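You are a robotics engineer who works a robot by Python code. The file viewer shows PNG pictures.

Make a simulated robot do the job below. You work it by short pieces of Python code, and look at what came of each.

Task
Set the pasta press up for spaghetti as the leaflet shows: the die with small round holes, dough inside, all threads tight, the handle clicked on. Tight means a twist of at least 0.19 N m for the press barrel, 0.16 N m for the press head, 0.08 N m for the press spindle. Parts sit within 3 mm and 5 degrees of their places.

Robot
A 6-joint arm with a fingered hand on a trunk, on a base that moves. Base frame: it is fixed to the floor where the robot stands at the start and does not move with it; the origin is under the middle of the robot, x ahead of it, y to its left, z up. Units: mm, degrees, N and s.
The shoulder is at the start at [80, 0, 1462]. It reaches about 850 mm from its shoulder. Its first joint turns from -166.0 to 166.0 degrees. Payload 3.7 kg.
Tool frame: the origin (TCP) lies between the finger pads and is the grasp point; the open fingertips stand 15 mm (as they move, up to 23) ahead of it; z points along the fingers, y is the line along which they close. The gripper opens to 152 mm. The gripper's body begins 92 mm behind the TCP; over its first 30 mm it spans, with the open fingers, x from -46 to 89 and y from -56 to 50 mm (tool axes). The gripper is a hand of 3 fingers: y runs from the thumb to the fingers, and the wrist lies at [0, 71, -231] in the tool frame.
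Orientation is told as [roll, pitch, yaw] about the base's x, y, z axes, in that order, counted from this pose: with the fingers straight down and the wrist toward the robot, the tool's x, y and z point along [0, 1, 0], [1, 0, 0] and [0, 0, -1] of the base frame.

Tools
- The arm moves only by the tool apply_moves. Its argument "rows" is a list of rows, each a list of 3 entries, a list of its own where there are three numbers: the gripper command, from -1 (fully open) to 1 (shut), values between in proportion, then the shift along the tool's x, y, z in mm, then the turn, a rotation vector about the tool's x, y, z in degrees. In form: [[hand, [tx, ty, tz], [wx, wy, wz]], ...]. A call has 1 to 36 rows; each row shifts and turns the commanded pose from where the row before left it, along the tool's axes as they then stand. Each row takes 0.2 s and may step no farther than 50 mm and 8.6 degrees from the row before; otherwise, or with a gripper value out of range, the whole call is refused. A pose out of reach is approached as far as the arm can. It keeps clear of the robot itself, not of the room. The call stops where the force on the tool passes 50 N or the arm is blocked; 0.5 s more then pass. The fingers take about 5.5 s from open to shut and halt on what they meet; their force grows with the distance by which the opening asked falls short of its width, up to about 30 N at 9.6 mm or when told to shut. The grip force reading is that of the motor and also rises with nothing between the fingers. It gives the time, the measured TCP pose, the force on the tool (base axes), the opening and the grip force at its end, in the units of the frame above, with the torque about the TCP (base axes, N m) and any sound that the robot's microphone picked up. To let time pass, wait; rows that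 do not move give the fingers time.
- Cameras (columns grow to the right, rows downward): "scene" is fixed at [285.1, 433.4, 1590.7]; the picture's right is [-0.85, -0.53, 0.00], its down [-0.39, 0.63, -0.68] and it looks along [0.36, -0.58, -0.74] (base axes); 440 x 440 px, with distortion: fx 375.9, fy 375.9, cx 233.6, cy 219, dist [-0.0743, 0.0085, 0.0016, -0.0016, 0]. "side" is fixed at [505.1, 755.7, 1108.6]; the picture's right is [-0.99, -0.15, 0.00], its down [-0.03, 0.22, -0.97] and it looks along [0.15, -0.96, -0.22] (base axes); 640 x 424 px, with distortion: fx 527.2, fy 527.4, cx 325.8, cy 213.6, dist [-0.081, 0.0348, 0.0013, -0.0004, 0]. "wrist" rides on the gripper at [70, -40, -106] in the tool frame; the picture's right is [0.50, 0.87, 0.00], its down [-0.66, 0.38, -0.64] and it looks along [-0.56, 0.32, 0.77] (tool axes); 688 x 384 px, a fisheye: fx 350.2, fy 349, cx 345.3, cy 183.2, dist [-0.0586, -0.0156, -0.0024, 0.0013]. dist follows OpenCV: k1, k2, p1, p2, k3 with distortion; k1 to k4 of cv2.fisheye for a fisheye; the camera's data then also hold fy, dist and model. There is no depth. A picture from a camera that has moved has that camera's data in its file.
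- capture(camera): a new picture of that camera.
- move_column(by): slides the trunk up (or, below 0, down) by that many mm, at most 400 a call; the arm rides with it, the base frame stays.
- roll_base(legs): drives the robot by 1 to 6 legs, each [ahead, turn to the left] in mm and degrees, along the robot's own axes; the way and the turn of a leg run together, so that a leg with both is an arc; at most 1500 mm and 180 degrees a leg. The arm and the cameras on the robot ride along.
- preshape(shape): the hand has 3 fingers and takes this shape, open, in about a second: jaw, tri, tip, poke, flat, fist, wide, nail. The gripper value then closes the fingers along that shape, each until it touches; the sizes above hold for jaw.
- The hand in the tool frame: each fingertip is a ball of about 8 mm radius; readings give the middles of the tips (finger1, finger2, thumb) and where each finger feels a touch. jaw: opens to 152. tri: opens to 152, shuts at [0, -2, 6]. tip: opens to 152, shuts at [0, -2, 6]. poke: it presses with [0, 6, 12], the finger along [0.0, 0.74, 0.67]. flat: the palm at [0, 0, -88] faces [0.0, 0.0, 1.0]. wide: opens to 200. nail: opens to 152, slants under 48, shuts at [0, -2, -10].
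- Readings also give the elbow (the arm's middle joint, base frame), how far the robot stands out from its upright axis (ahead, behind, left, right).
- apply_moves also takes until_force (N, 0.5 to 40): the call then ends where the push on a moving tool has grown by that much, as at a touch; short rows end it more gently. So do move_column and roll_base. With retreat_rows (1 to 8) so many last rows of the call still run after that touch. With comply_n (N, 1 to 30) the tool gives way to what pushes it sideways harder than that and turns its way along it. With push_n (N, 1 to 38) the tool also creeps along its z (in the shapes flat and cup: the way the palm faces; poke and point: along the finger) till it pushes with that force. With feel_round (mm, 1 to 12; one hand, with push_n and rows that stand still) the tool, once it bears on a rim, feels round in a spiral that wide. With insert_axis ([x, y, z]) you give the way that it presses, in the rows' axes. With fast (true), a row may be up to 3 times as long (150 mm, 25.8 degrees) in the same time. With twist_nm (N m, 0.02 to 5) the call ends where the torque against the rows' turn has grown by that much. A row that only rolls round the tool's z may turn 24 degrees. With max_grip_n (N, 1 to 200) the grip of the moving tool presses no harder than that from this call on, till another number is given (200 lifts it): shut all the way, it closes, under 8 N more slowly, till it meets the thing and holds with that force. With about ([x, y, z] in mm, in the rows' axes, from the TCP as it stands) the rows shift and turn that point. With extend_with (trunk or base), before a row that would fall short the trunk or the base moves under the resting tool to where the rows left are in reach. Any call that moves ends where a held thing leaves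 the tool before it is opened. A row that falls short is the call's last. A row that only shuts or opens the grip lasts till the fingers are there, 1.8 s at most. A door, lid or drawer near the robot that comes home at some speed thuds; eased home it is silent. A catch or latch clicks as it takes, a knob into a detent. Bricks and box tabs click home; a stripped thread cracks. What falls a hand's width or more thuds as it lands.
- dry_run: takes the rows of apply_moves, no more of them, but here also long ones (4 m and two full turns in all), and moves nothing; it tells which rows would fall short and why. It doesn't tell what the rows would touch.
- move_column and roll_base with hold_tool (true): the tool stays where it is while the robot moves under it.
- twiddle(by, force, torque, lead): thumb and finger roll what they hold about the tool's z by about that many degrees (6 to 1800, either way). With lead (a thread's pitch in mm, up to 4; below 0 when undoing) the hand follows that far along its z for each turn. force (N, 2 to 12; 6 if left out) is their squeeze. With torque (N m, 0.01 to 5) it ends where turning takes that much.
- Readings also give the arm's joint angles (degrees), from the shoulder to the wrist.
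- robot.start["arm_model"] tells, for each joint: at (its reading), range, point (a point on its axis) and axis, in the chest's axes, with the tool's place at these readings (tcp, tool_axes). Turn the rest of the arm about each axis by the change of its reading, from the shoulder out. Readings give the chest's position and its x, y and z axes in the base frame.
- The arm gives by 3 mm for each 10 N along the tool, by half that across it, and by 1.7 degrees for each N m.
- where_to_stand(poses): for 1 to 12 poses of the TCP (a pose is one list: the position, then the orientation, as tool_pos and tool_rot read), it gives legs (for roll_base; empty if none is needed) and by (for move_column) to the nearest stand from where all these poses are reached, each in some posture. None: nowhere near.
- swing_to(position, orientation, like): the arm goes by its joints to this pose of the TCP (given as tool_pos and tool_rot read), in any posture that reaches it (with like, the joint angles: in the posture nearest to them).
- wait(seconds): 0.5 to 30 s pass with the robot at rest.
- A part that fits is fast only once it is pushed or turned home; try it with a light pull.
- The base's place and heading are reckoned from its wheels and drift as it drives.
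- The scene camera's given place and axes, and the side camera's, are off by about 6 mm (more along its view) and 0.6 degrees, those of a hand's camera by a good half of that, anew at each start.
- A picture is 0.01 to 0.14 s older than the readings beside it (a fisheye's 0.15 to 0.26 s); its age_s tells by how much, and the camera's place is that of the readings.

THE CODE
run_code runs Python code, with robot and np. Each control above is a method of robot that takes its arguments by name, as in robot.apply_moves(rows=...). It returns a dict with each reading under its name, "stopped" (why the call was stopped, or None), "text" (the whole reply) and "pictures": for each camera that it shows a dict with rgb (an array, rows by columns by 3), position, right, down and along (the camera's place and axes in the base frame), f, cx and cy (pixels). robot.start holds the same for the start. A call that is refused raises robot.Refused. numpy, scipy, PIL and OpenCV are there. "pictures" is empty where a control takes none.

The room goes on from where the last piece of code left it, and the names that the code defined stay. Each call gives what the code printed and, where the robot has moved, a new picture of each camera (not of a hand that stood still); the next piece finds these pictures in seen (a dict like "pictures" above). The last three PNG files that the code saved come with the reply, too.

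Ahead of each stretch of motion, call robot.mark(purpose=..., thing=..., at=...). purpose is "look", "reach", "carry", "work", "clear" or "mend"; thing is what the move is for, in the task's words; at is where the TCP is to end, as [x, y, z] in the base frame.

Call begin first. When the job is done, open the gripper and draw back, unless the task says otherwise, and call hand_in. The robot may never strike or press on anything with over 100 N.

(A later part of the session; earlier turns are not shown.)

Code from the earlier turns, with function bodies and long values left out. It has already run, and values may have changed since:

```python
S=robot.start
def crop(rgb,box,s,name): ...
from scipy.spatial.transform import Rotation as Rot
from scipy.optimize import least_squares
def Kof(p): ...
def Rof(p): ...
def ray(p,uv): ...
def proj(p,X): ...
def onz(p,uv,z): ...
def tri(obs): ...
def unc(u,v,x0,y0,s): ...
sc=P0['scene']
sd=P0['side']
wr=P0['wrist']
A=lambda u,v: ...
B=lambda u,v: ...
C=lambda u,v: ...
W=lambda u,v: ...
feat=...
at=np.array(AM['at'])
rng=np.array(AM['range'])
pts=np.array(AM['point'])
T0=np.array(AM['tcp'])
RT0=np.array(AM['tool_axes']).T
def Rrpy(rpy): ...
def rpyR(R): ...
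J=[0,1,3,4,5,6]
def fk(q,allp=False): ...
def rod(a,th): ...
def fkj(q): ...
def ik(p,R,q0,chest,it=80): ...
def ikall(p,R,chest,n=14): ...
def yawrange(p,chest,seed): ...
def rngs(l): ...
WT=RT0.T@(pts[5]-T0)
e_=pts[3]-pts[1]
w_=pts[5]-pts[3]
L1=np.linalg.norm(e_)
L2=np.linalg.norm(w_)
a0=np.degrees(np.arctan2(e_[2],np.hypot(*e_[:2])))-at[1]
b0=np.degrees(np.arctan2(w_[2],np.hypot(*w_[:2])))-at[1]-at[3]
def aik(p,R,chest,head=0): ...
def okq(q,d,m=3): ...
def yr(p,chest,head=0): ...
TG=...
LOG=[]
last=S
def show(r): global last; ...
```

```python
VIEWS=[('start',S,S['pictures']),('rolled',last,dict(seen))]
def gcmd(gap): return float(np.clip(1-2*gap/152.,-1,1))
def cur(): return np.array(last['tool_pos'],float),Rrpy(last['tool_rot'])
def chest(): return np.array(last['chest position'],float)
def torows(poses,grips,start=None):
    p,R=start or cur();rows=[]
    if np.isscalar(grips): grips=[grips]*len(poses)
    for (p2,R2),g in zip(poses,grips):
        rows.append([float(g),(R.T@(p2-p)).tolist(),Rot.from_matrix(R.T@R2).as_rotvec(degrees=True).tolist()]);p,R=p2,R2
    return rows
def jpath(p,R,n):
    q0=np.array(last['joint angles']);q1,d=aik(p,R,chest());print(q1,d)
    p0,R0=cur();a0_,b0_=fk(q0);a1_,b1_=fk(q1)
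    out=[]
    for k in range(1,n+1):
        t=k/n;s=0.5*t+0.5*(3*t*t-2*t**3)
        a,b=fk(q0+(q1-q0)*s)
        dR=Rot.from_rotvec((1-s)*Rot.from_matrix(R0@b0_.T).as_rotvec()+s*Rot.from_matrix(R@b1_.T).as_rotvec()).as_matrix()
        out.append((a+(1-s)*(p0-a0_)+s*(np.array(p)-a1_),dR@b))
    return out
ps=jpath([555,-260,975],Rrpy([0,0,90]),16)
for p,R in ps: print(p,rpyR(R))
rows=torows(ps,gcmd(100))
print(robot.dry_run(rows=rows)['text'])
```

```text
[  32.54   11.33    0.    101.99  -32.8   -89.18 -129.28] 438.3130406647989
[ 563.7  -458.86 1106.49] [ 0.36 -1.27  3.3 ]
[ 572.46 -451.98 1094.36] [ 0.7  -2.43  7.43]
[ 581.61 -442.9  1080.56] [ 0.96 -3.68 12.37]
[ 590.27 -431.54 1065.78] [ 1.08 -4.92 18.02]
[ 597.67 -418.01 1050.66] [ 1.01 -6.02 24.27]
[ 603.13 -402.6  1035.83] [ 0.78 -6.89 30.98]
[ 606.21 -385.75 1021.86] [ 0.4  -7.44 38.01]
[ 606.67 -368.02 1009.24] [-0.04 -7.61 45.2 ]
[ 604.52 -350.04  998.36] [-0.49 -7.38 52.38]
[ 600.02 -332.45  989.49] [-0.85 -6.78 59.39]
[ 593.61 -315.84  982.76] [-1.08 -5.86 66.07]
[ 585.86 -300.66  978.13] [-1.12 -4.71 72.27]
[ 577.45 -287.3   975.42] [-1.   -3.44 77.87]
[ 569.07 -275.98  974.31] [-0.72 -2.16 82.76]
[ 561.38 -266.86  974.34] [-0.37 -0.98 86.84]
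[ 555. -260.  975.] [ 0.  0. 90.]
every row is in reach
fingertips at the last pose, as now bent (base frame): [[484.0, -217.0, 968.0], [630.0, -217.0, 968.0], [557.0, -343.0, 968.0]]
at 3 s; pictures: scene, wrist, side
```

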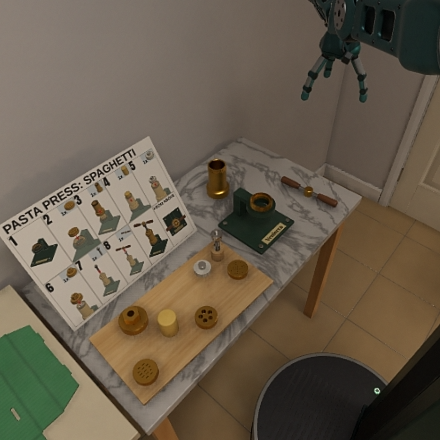

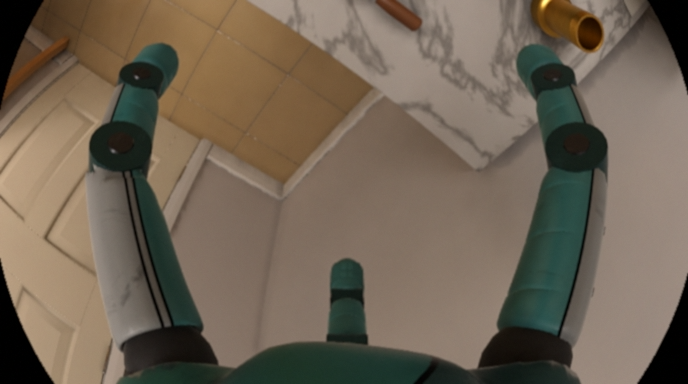

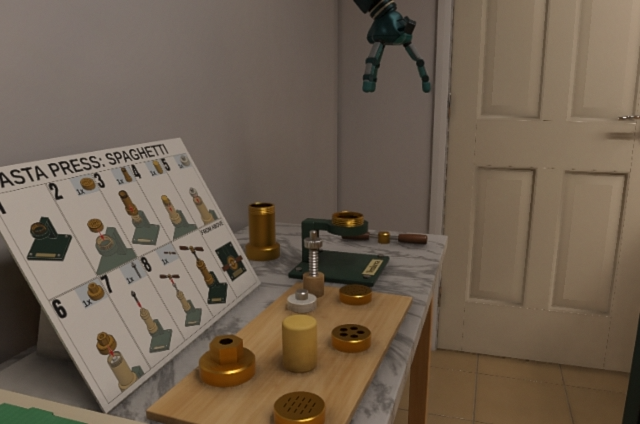

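```python
def snap(name):
    pics={}
    for c in ['wrist','scene','side']:
        r=robot.capture(camera=c); pics[c]=r['pictures'][c]
        if c=='wrist': rr=r
    rr=rr if rr.get('tool_pos') is not None else last
    VIEWS.append((name,rr,pics)); V[name]=pics; RD[name]=rr
    return pics
V={n:p for n,_,p in VIEWS};RD={n:r for n,r,_ in VIEWS}
robot.mark(purpose='reach',thing='die with small round holes',at=[555,-260,975])
show(robot.apply_moves(rows=torows(ps,gcmd(120))))
p=snap('v1');print(RD['v1']['text']);print(p['wrist']['position'],p['wrist']['along'])
crop(p['wrist']['rgb'],(0,0,688,384),2,'a.png')
```

```text
clock=6.1 tool_pos=[556.8, -258.0, 975.2] tool_rot=[0.2, 0.1, 89.9] ft_force=[-0.4, 0.5, -0.1] ft_torque=[-0.03, -0.02, 0.02] finger_gap=117.5 finger_force=0.0
    fingertips: [[58.7, 34.0, 5.7], [-59.4, 33.7, 5.8], [0.4, -68.7, 6.1]]
    joint angles: [32.5, 10.9, 0.0, 102.4, -33.1, -89.4, -129.2]
    joints allow a turn about the tool's z of: [40.0, -40.0]
    chest position: [178.6, 1.2, 1461.7]
clock: 6.1
tool_pos: [556.8, -258.0, 975.2]
tool_rot: [0.2, 0.1, 89.9]
ft_force: [-0.4, 0.5, -0.1]
ft_torque: [-0.03, -0.02, 0.02]
finger_gap: 117.5
finger_force: 0.0
shape: tip
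fingertips: [[58.7, 34.0, 5.7], [-59.4, 33.7, 5.8], [0.4, -68.7, 6.1]]
joint angles: [32.5, 10.9, 0.0, 102.4, -33.1, -89.4, -129.2]
elbow: [342.5, -50.6, 1134.2]
joints allow a turn about the tool's z of: [40.0, -40.0]
trunk travel left (down, up): [-822.0, 18.0]
robot x, y, heading: [181.8, 2.8, -0.1]
stands out: [456.0, 268.0, 304.0, 348.0]
chest position: [178.6, 1.2, 1461.7]
chest axes: [[1.0, 0.0013, 0.0003], [-0.0013, 1.0, -0.0002], [-0.0003, 0.0002, 1.0]]
[ 486.3 -296.3 1079.9] [ 0.55  0.32 -0.77]
at 6 s; pictures: scene, wrist, side, a.png
```

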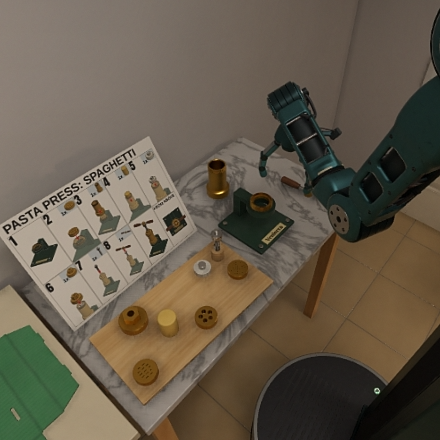

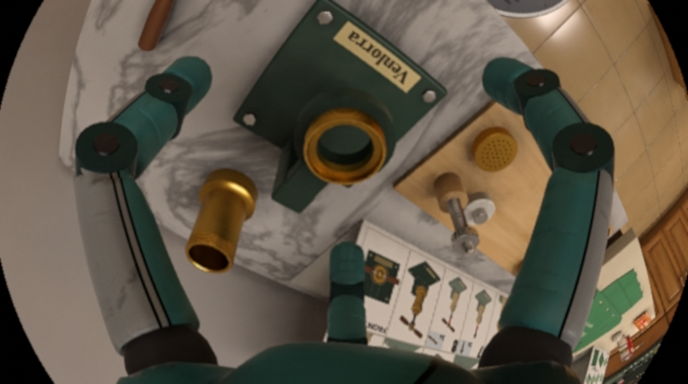

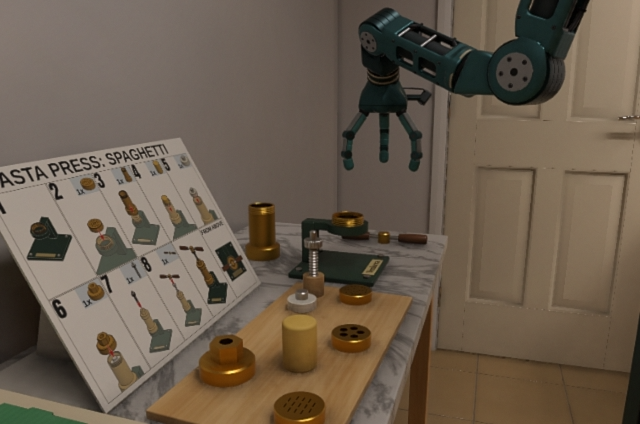

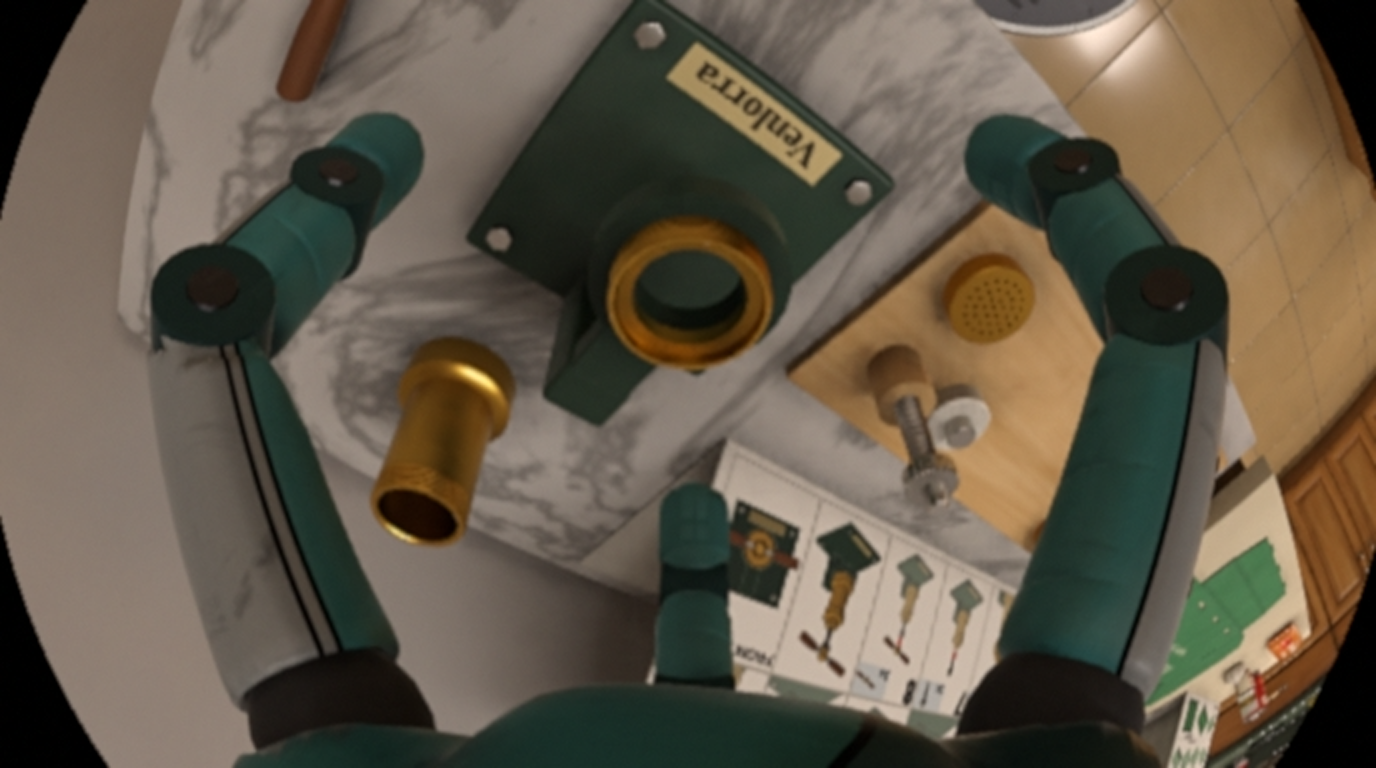

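```python
w1=V['v1']['wrist']
crop(w1['rgb'],(225,0,455,220),5,'a.png')
crop(w1['rgb'],(385,110,535,270),7,'b.png')
im=w1['rgb'][215:365,350:520][::-1,::-1]
crop(im,(0,0,170,150),7,'c.png')
print(onz(w1,unc(990,302,0,0,2),795), onz(w1,unc(691,297,0,0,2),880))
```

```text
[574.23 -62.69 795.  ] [ 603.35 -228.76  880.  ]
at 6 s; pictures: a.png, b.png, c.png
```

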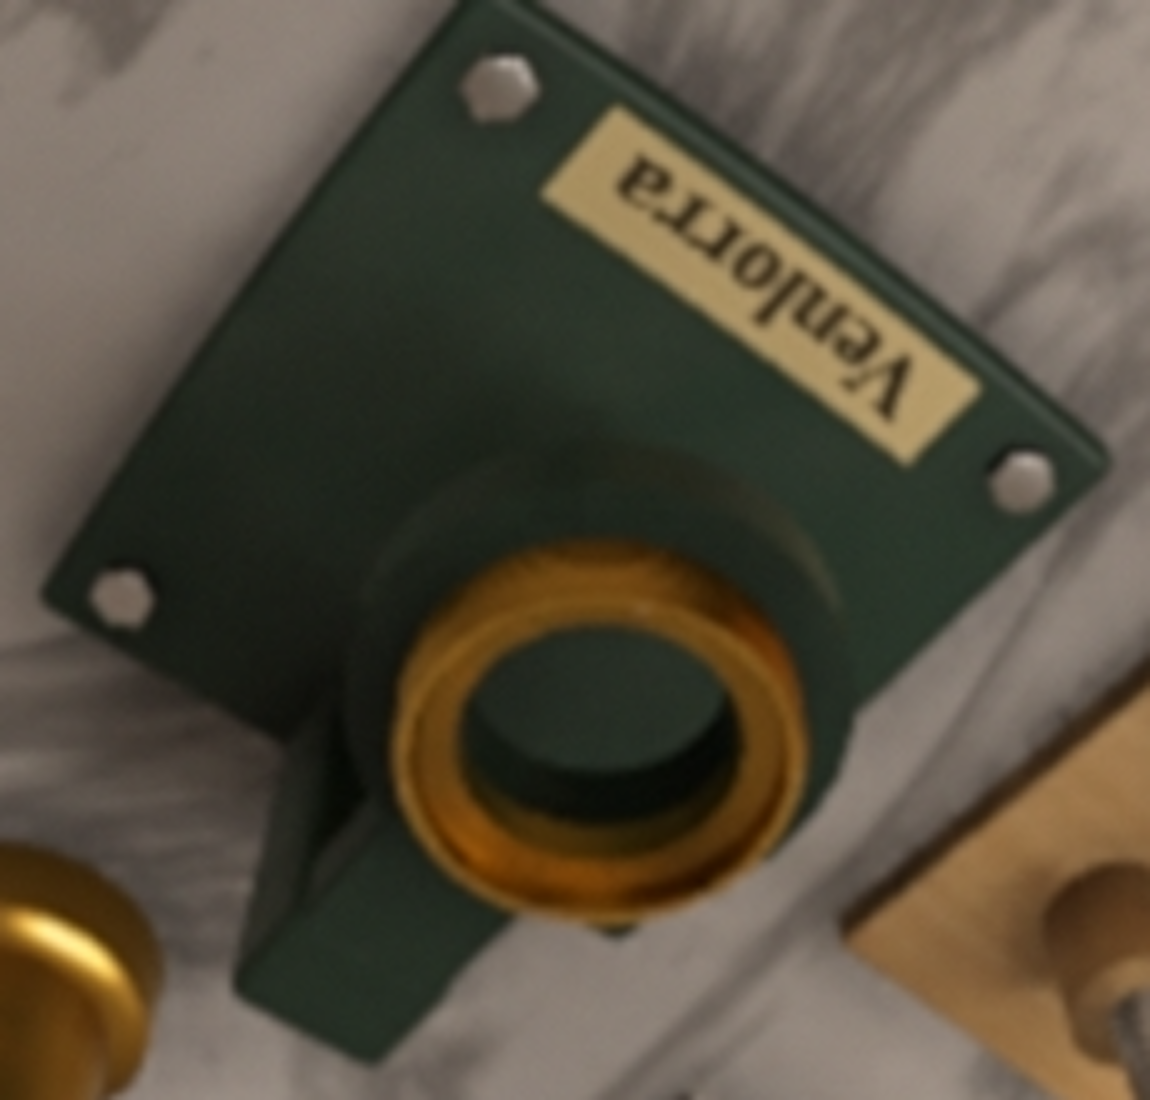

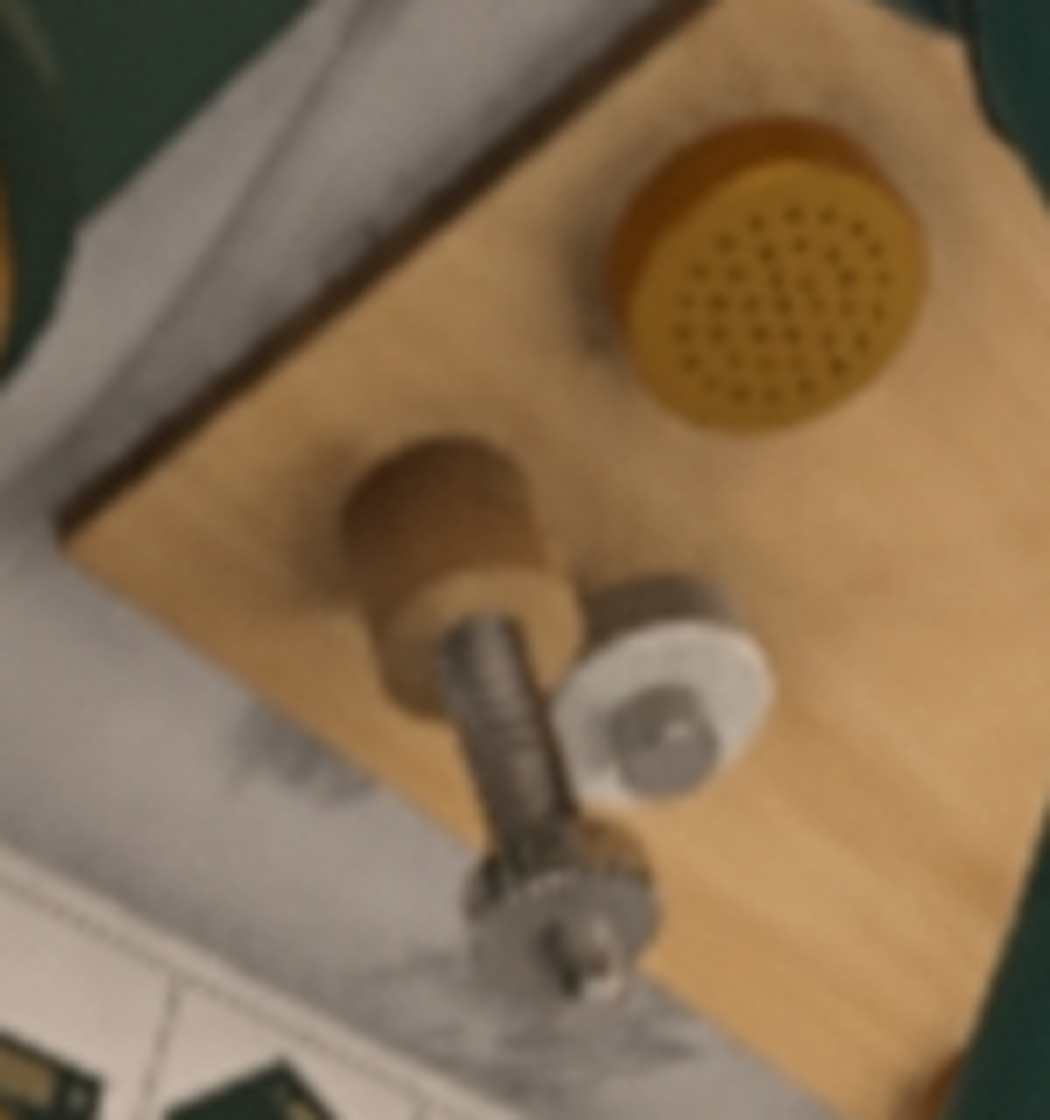

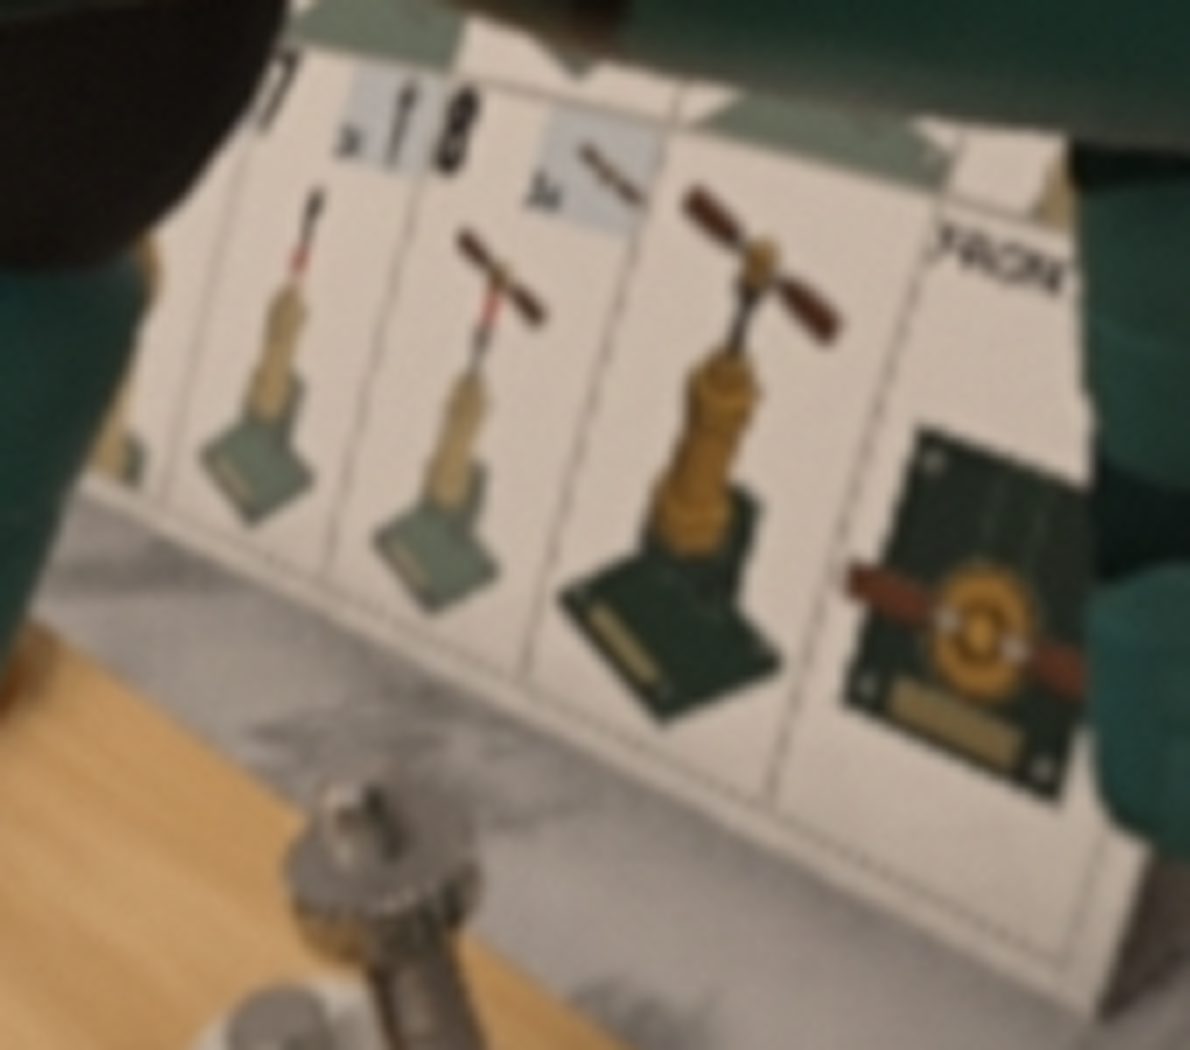

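```python
from scipy.interpolate import BSpline
def path(ctrl,yaw,step=30,astep=6,start=None,nmin=3,R1=None,turn=(0,1)):
    """smooth path from the present pose through control points (corners rounded), ending level at yaw"""
    p0,R0=start or cur()
    Cc=np.vstack([p0,np.array(ctrl,float).reshape(-1,3)]);k=min(2,len(Cc)-1)
    t=np.r_[np.zeros(k),np.linspace(0,1,len(Cc)-k+1),np.ones(k)]
    X=BSpline(t,Cc,k)(np.linspace(0,1,400));sl=np.r_[0,np.cumsum(np.linalg.norm(np.diff(X,axis=0),axis=1))]
    R1=Rrpy([0,0,yaw]) if R1 is None else R1
    rv=Rot.from_matrix(R1@R0.T).as_rotvec()
    n=int(max(nmin,np.ceil(sl[-1]/step),np.ceil(np.degrees(np.linalg.norm(rv))/astep/(turn[1]-turn[0]))))
    out=[]
    for i in range(1,n+1):
        u=i/n;s=0.35*u+0.65*(3*u*u-2*u**3)
        sr=np.clip((s-turn[0])/(turn[1]-turn[0]),0,1)
        out.append((np.array([np.interp(s*sl[-1],sl,X[:,j]) for j in range(3)]),Rot.from_rotvec(rv*sr).as_matrix()@R0))
    return out
robot.mark(purpose='reach',thing='die with small round holes',at=[573,-60,945])
show(robot.apply_moves(rows=torows(path([[573,-60,945]],120),gcmd(80))))
p=snap('v2');w2=p['wrist'];print(RD['v2']['tool_pos'],RD['v2']['tool_rot'])
crop(w2['rgb'],(0,0,688,384),2,'a.png')
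```

```text
clock=8.0 tool_pos=[571.8, -60.0, 944.1] tool_rot=[0.1, 0.2, 120.0] ft_force=[0.1, -0.4, -0.8] ft_torque=[-0.01, 0.03, 0.0] finger_gap=78.9 finger_force=0.1
    fingertips: [[41.9, 24.4, 5.9], [-40.8, 24.3, 7.1], [0.0, -48.4, 5.5]]
    joint angles: [0.0, -2.4, 0.0, 112.2, -34.1, -87.6, -125.4]
    joints allow a turn about the tool's z of: [40.0, -40.0]
    chest position: [178.9, 0.9, 1461.7]
[571.8, -60.0, 944.1] [0.1, 0.2, 120.0]
at 8 s; pictures: scene, wrist, side, a.png
```

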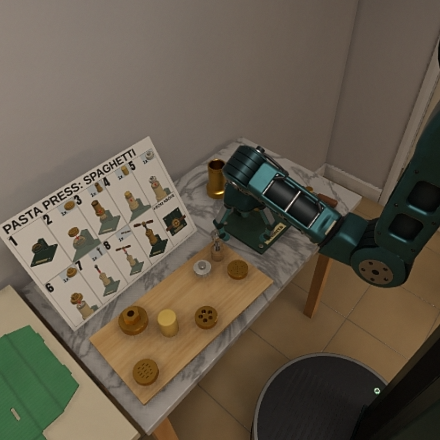

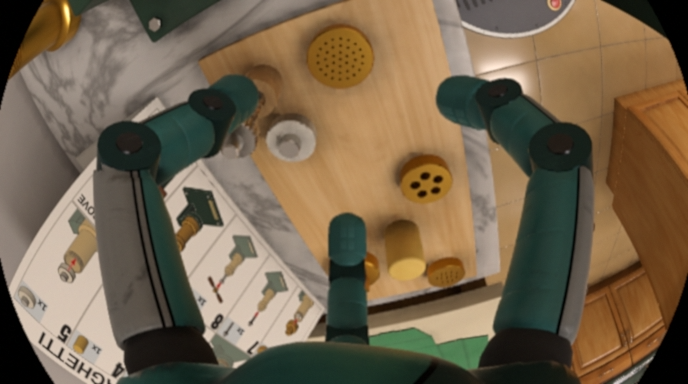

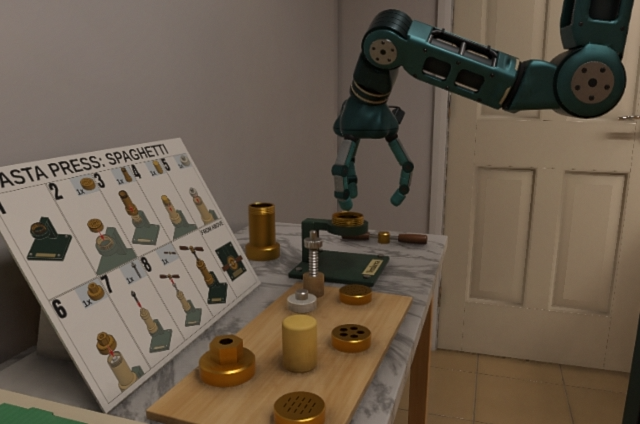

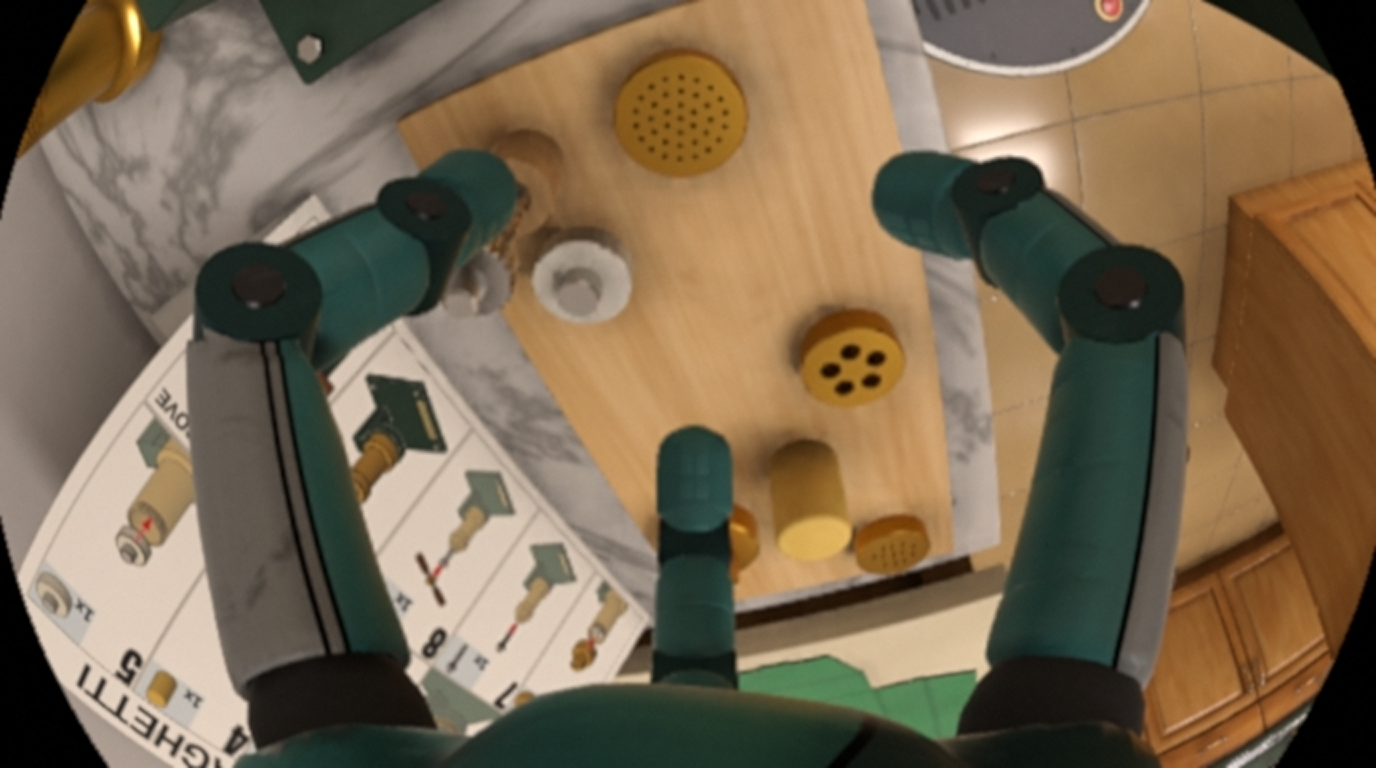

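```python
crop(w2['rgb'],(130,0,390,180),5,'a.png')
crop(w2['rgb'],(300,140,510,330),6,'b.png')
a=V['v1']['side']['rgb'][130:180,330:430];b=V['v2']['side']['rgb'][170:220,320:420];c=V['rolled']['side']['rgb'][55:105,345:445]
crop(np.vstack([a,b,c]),(0,0,100,150),8,'c.png')
```

```text
at 8 s; pictures: a.png, b.png, c.png
```

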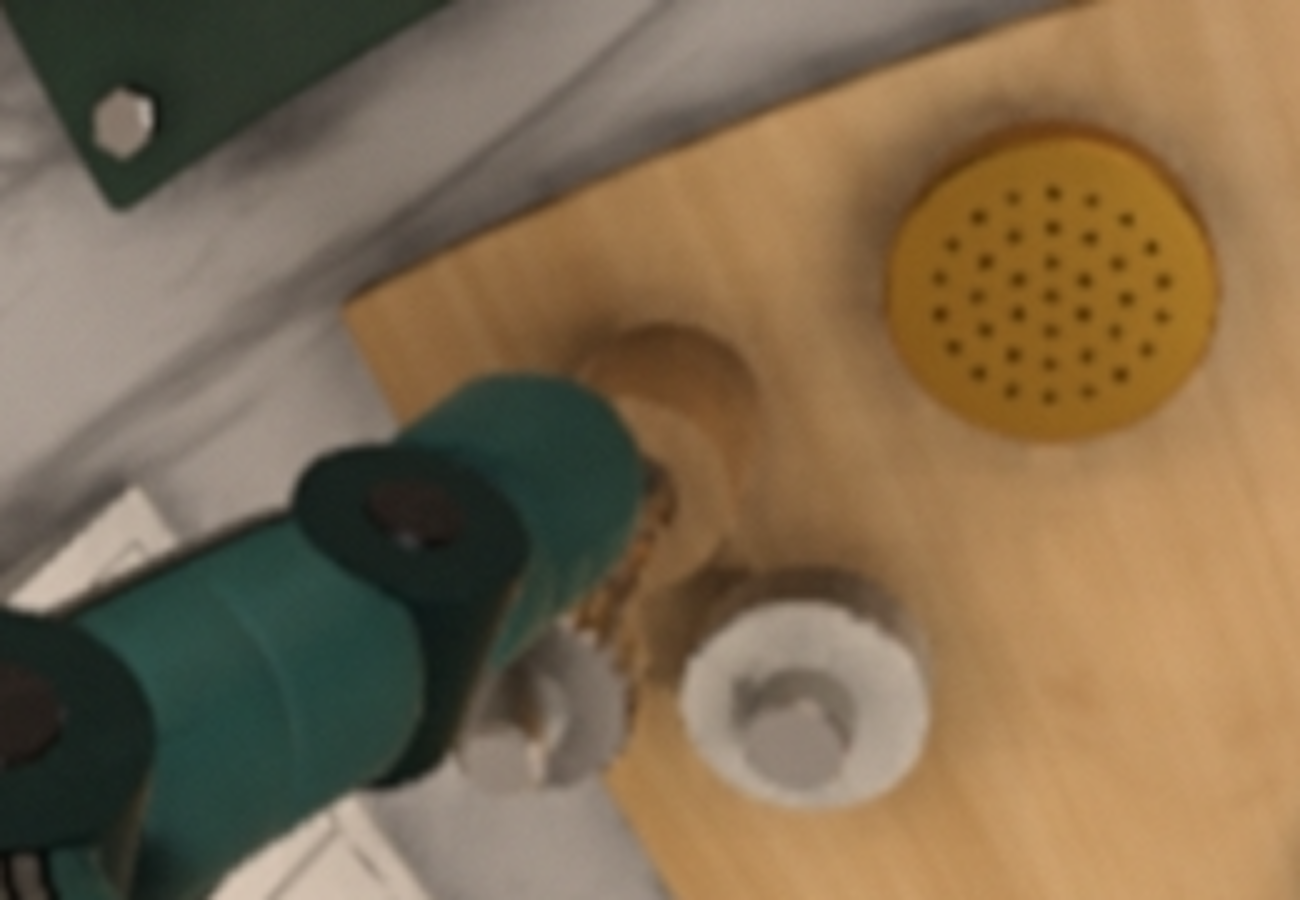

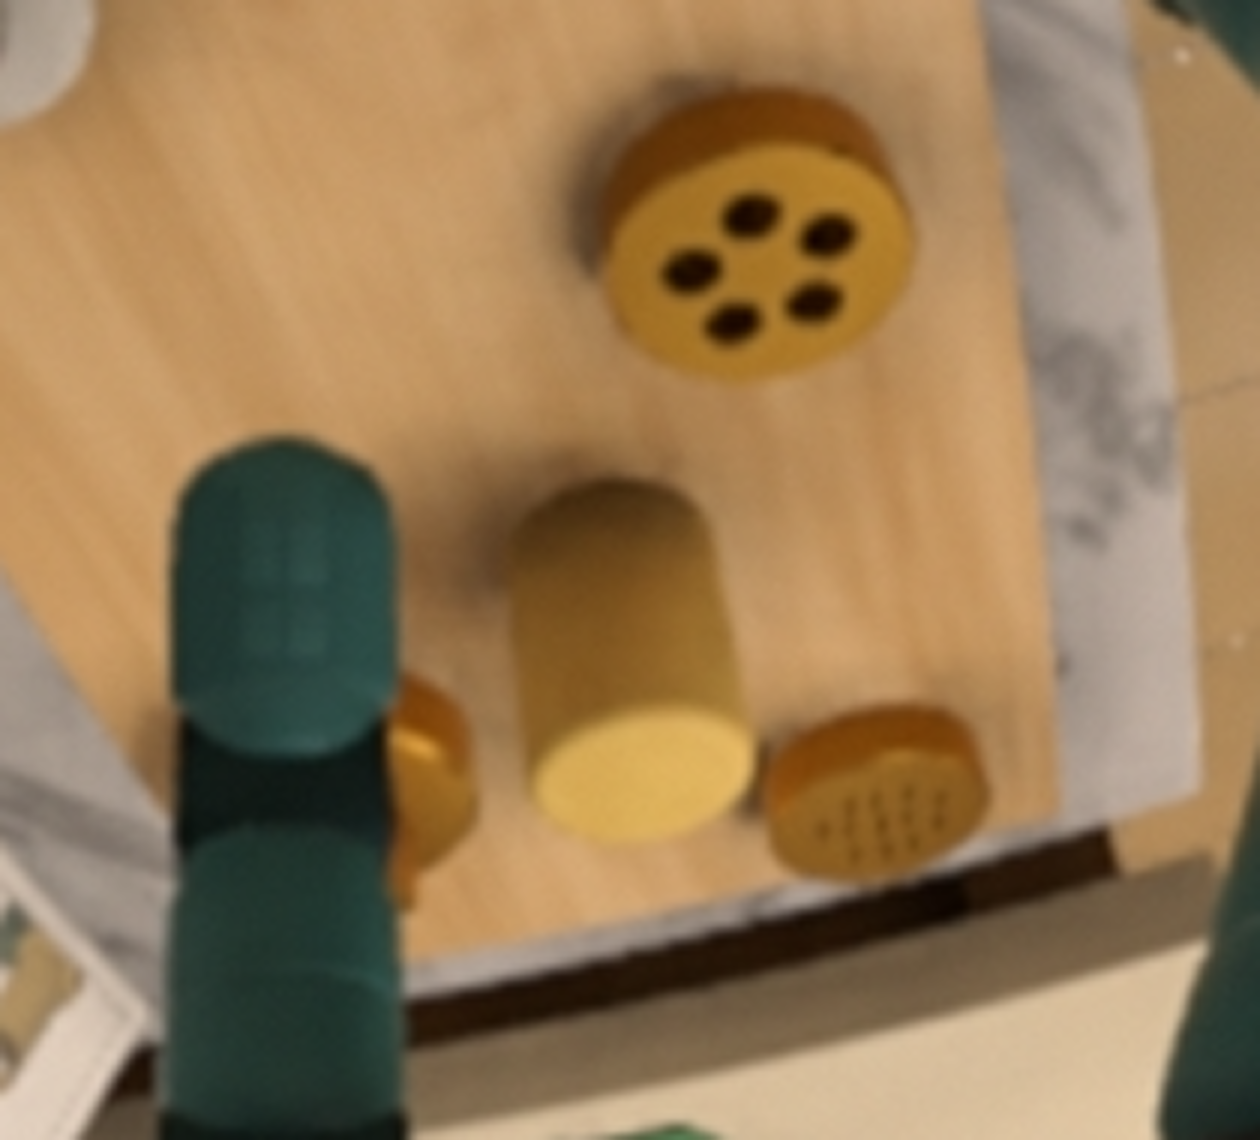

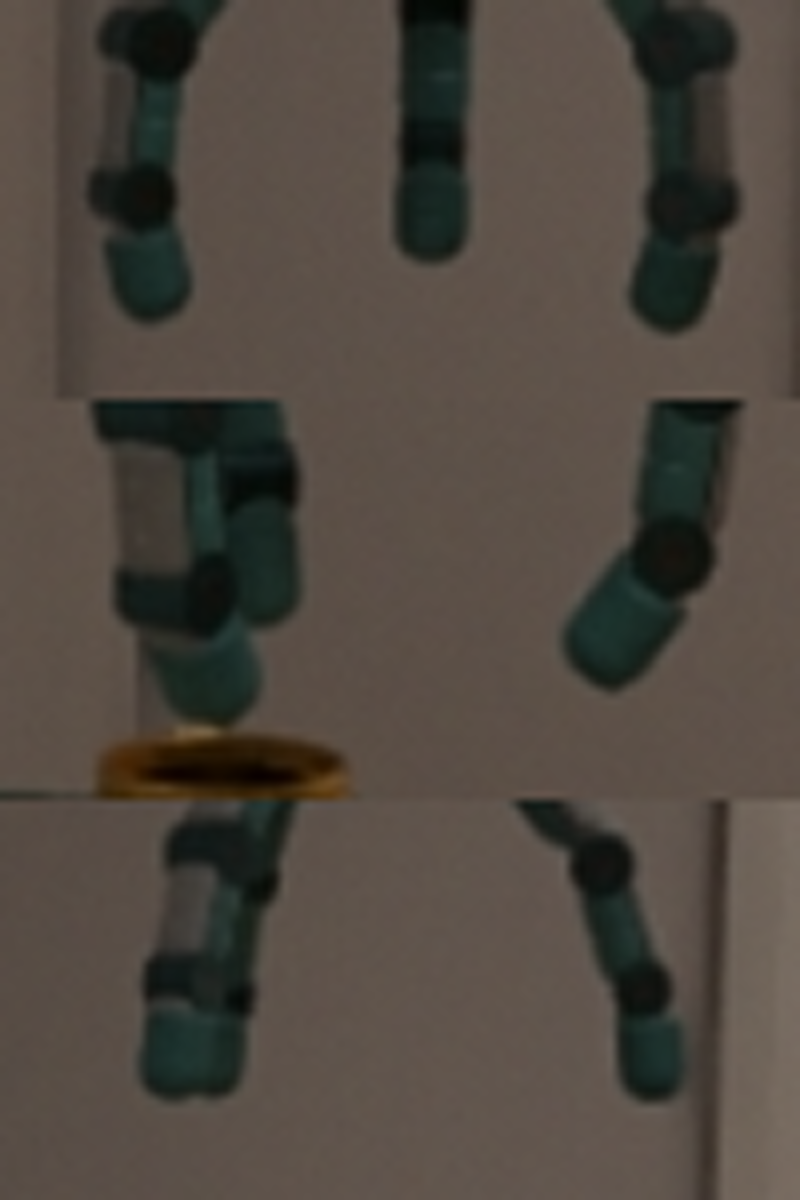

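```python
OBS={}
def ob(name,view,uv,s=0.4): OBS.setdefault(name,[]).append((view,np.array(uv),s))
for k,o in feat.items():
    for p_,uv in o:
        if p_ is sc: ob(k,'scene',uv,0.4 if 'corner' not in k else .8)
        elif p_ is sd: ob(k,'side',uv,0.4 if 'corner' not in k else .8)
        else: ob(k,'start',uv,.6)
for k,uv in {'screw FR':(500,90),'screw FL':(1022,485),'screw BR':(122,600),'lFR':(617,103),'lBR':(540,193),'lBL':(908,467),'lFL':(983,387)}.items(): ob(k,'v1',unc(*uv,225,0,5))
ob('screw BR','start',unc(726,165,390,0,4),.6)
ob('ring top','v1',unc(600,772,225,0,5),.7)
ob('barrel top','v1',unc(417,515,0,0,2),.8)
ob('leaf corner','v1',unc(728,438,0,0,2),1)
for k,uv in {'lFR':(744,566),'lBR':(704,543),'lBL':(571,669),'lFL':(612,697)}.items(): ob(k,'scene',A(*uv)[1],.5)
for k,uv in {'die small top':(783,305),'piston top':(668,752),'spindle top':(592,975),'board BR':(63,545)}.items(): ob(k,'v1',unc(*uv,385,110,7))
for k,uv in {'screw BL':(120,124),'die small top':(1051,296),'piston top':(795,743),'board BR':(343,312),'leaf corner':(137,486),'spindle top':(503,760)}.items(): ob(k,'v2',unc(*uv,130,0,5))
for k,uv in {'die 5 top':(763.4,270),'dough top':(645,777),'die slot top':(882,818)}.items(): ob(k,'v2',unc(*uv,300,140,6))
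def tipw(view,i):
    r=RD[view];return np.array(r['tool_pos'])+Rrpy(r['tool_rot'])@np.array(r['fingertips'][i])
FIX=[('side',tipw('v1',1),unc(150,283,330,130,8),.6),('side',tipw('v1',2),unc(431,228,330,130,8),.6),('side',tipw('v1',0),unc(670,293,330,130,8),.6),
('side',tipw('v2',1),unc(212,280,320,170,8),.6),('side',tipw('v2',2),unc(263,190,320,170,8),.6),('side',tipw('v2',0),unc(610,243,320,170,8),.6),('side',tipw('rolled',2),unc(650,268,345,55,8),.8),
('v2',tipw('v2',1),unc(285,550,300,140,6),2),('v2',tipw('v2',0),unc(921,199,0,0,2),3),('v2',tipw('v2',2),unc(471,197,0,0,2),3)]
def basecam(v): return sc if v=='scene' else sd if v=='side' else V[v]['wrist']
def adj(p,x):
    R=Rof(p);q=dict(p);q['position']=p['position']+R.T@x[:3]
    R2=Rot.from_rotvec(x[3:],degrees=True).as_matrix().T@R
    q['right'],q['down'],q['along']=R2;return q
CAL={};PT={}
def BA(verbose=True):
    names=[k for k in OBS if len(OBS[k])>1]
    views=sorted({v for k in names for v,_,_ in OBS[k]}-{'scene','side'})
    x0=np.r_[np.zeros(18+6*len(views)),np.ravel([tri([(basecam(v),uv) for v,uv,_ in OBS[k]])[0] for k in names])]
    def cams(x):
        c={'scene':adj(sc,x[:6]),'side':adj(sd,x[6:12])}
        for i,v in enumerate(views): c[v]=adj(basecam(v),x[12:18]+x[18+6*i:24+6*i])
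        return c
    per={v:[(i,uv,s) for i,k in enumerate(names) for vv,uv,s in OBS[k] if vv==v] for v in views+['scene','side']}
    def f(x):
        c=cams(x);X=x[18+6*len(views):].reshape(-1,3);r=[]
        for v,l in per.items():
            r.append(((proj(c[v],X[[i for i,_,_ in l]])-np.array([u for _,u,_ in l]))/np.array([s for *_,s in l])[:,None]).ravel())
        for v,Xf,uv,s in FIX: r.append((proj(c[v],Xf)[0]-uv)/s)
        r+=[x[:6]/[6,6,10,.6,.6,.6],x[6:12]/[6,6,10,.6,.6,.6],x[12:18]/[3,3,4,.35,.35,.35]]
        for i,v in enumerate(views): r.append(x[18+6*i:24+6*i]/([3,3,3,.2,.2,.2] if v=='start' else [.4,.4,.4,.08,.08,.08]))
        z=dict(zip(names,X[:,2]))
        for grp in (['screw FL','screw FR','screw BL','screw BR'],['lFR','lFL','lBR','lBL'],['die small top','die 5 top','die slot top'],['board BR','board corner']):
            zz=np.array([z[g] for g in grp]);r.append((zz-zz.mean())/.2)
        return np.concatenate(r)
    res=least_squares(f,x0,loss='soft_l1',f_scale=1.5,x_scale='jac',max_nfev=25)
    x=res.x;sd_=np.sqrt(np.diag(np.linalg.inv(res.jac.T@res.jac)))
    CAL.update(scene=x[:6],side=x[6:12],wrist=x[12:18]);c=cams(x)
    X=x[18+6*len(views):].reshape(-1,3);SX=sd_[18+6*len(views):].reshape(-1,3)
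    PT.update(zip(names,X))
    if verbose:
        print(CAL,sd_[12:18]);print(dict(zip(views,x[18:18+6*len(views)].reshape(-1,6))))
        for k,a,b in zip(names,X,SX): print(k,a,b,[(v,round(float(np.linalg.norm(proj(c[v],a)[0]-uv)),1)) for v,uv,_ in OBS[k]])
        for v,Xf,uv,s in FIX: print(v,proj(c[v],Xf)[0]-uv)
BA()
def cam(view,c='wrist'): return adj(V[view][c],CAL[c])
```

```text
{'scene': array([-1.1 , -0.51, 11.22,  0.07, -0.51, -0.39]), 'side': array([-1.69,  1.96, 11.09, -0.35, -0.03, -0.15]), 'wrist': array([ 0.44,  1.17, -1.29, -0.49, -0.12,  0.29])} [0.93 0.96 1.04 0.19 0.19 0.17]
{'start': array([ 4.28, -5.06, -0.74,  0.1 ,  0.11, -0.1 ]), 'v1': array([-0.4 ,  0.5 , -0.18, -0.13, -0.1 ,  0.14]), 'v2': array([ 0.32, -0.35,  0.18,  0.06,  0.06, -0.08])}
barrel top [ 802.71 -284.16  873.07] [1.61 1.53 1.31] [('scene', 0.0), ('side', 0.1), ('start', 0.4), ('v1', 0.3)]
ring top [ 616.69 -222.46  873.61] [0.84 1.01 0.96] [('scene', 0.3), ('side', 0.2), ('v1', 0.1)]
spindle top [653.49 -61.97 881.63] [0.82 0.9  0.96] [('scene', 0.9), ('side', 0.6), ('v1', 3.2), ('v2', 0.5)]
piston top [662.11  -4.71 800.97] [0.96 1.08 1.15] [('scene', 0.3), ('side', 0.4), ('v1', 0.5), ('v2', 0.0)]
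die small top [583.01 -49.95 790.98] [0.73 0.89 1.11] [('scene', 0.3), ('side', 0.4), ('v1', 0.1), ('v2', 0.2)]
die 5 top [573.66 104.91 791.21] [0.86 1.4  1.12] [('scene', 0.2), ('side', 0.6), ('v2', 0.4)]
die slot top [607.75 278.83 790.99] [1.2  2.12 1.14] [('scene', 0.3), ('side', 0.1), ('v2', 0.3)]
dough top [629.25 171.71 833.25] [1.   1.68 1.  ] [('scene', 0.3), ('side', 0.3), ('v2', 0.2)]
head top [712.24 202.08 815.77] [1.51 2.25 1.44] [('scene', 0.4), ('side', 0.2)]
handle hub top [ 555.31 -425.82  783.94] [1.32 2.18 1.78] [('scene', 0.3), ('side', 0.3), ('start', 0.3)]
screw FL [ 573.59 -151.95  778.87] [0.82 0.98 1.21] [('scene', 0.5), ('side', 0.2), ('v1', 0.3)]
screw BL [ 702.11 -171.68  778.81] [1.27 1.3  1.23] [('scene', 0.3), ('side', 0.3), ('v2', 0.2)]
screw FR [ 554.88 -277.1   778.83] [0.89 1.13 1.22] [('scene', 0.5), ('side', 0.3), ('v1', 0.1)]
board corner [491.92 -74.93 774.1 ] [1.32 2.8  1.61] [('scene', 0.4), ('side', 0.4)]
plate corner FL [ 559.99 -136.19  772.3 ] [1.54 4.13 2.69] [('scene', 0.6), ('side', 0.4)]
plate corner BL [ 718.17 -159.73  771.44] [2.14 4.27 2.81] [('scene', 0.0), ('side', 0.0)]
plate corner FR [ 538.   -289.63  772.98] [1.66 4.88 2.95] [('scene', 0.0), ('side', 0.0)]
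leaf corner [ 758.68 -113.78  768.71] [1.63 1.26 1.7 ] [('scene', 0.7), ('side', 0.0), ('v1', 0.7), ('v2', 0.1)]
screw BR [ 684.59 -296.31  778.84] [1.41 1.32 1.23] [('v1', 0.0), ('start', 0.1)]
lFR [ 547.96 -257.65  775.87] [0.92 1.08 1.55] [('v1', 0.0), ('scene', 0.2)]
lBR [ 569.84 -261.02  775.86] [0.98 1.1  1.55] [('v1', 0.1), ('scene', 0.5)]
lBL [ 583.5  -172.27  775.87] [0.94 1.06 1.55] [('v1', 0.1), ('scene', 0.6)]
lFL [ 561.39 -169.48  775.85] [0.87 1.05 1.55] [('v1', 0.0), ('scene', 0.2)]
board BR [ 692.58 -113.43  774.08] [1.3  1.14 1.6 ] [('v1', 0.1), ('v2', 0.1)]
side [ 0.11 -0.64]
side [-0.05  0.11]
side [-0.81 -0.49]
side [0.79 0.31]
side [-0.35 -0.25]
side [0.09 0.14]
side [-0.07  0.24]
v2 [ 0.82 -3.17]
v2 [-2.08 -0.2 ]
v2 [-0.96  1.89]
at 8 s; pictures: none, as the robot has not moved
```

```python
robot.mark(purpose='reach',thing='die with small round holes',at=[572,-60,830])
show(robot.move_column(by=-114))
p=snap('v3');w3=p['wrist'];print(RD['v3']['tool_pos'],RD['v3']['tool_rot'])
crop(w3['rgb'],(0,0,688,384),2,'a.png')
crop(w3['rgb'],(180,110,480,380),4,'b.png')
c=cam('v3')
for k in ['die small top','die 5 top','piston top','dough top','screw BL','spindle top','die slot top']: print(k,(proj(c,PT[k])[0]-[180,110]+.5)*4-.5)
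```

```text
clock=9.9 tool_pos=[573.0, -59.8, 831.2] tool_rot=[0.0, 0.1, 120.0] ft_force=[0.2, -0.7, 0.2] ft_torque=[0.04, 0.03, 0.0] finger_gap=79.0 finger_force=0.1
    fingertips: [[41.9, 24.4, 5.9], [-40.8, 24.3, 7.1], [0.0, -48.4, 5.5]]
    joint angles: [0.2, -2.4, 0.0, 112.4, -33.9, -87.7, -125.5]
    chest position: [179.4, 1.7, 1347.6]
[573.0, -59.8, 831.2] [0.0, 0.1, 120.0]
die small top [634.07 103.67]
die 5 top [1083.77  671.39]
piston top [357.08 560.22]
dough top [ 960.33 1016.53]
screw BL [-406.47 -123.26]
spindle top [-22.45 820.53]
die slot top [1127.65  955.82]
at 10 s; pictures: scene, wrist, side, a.png, b.png
```

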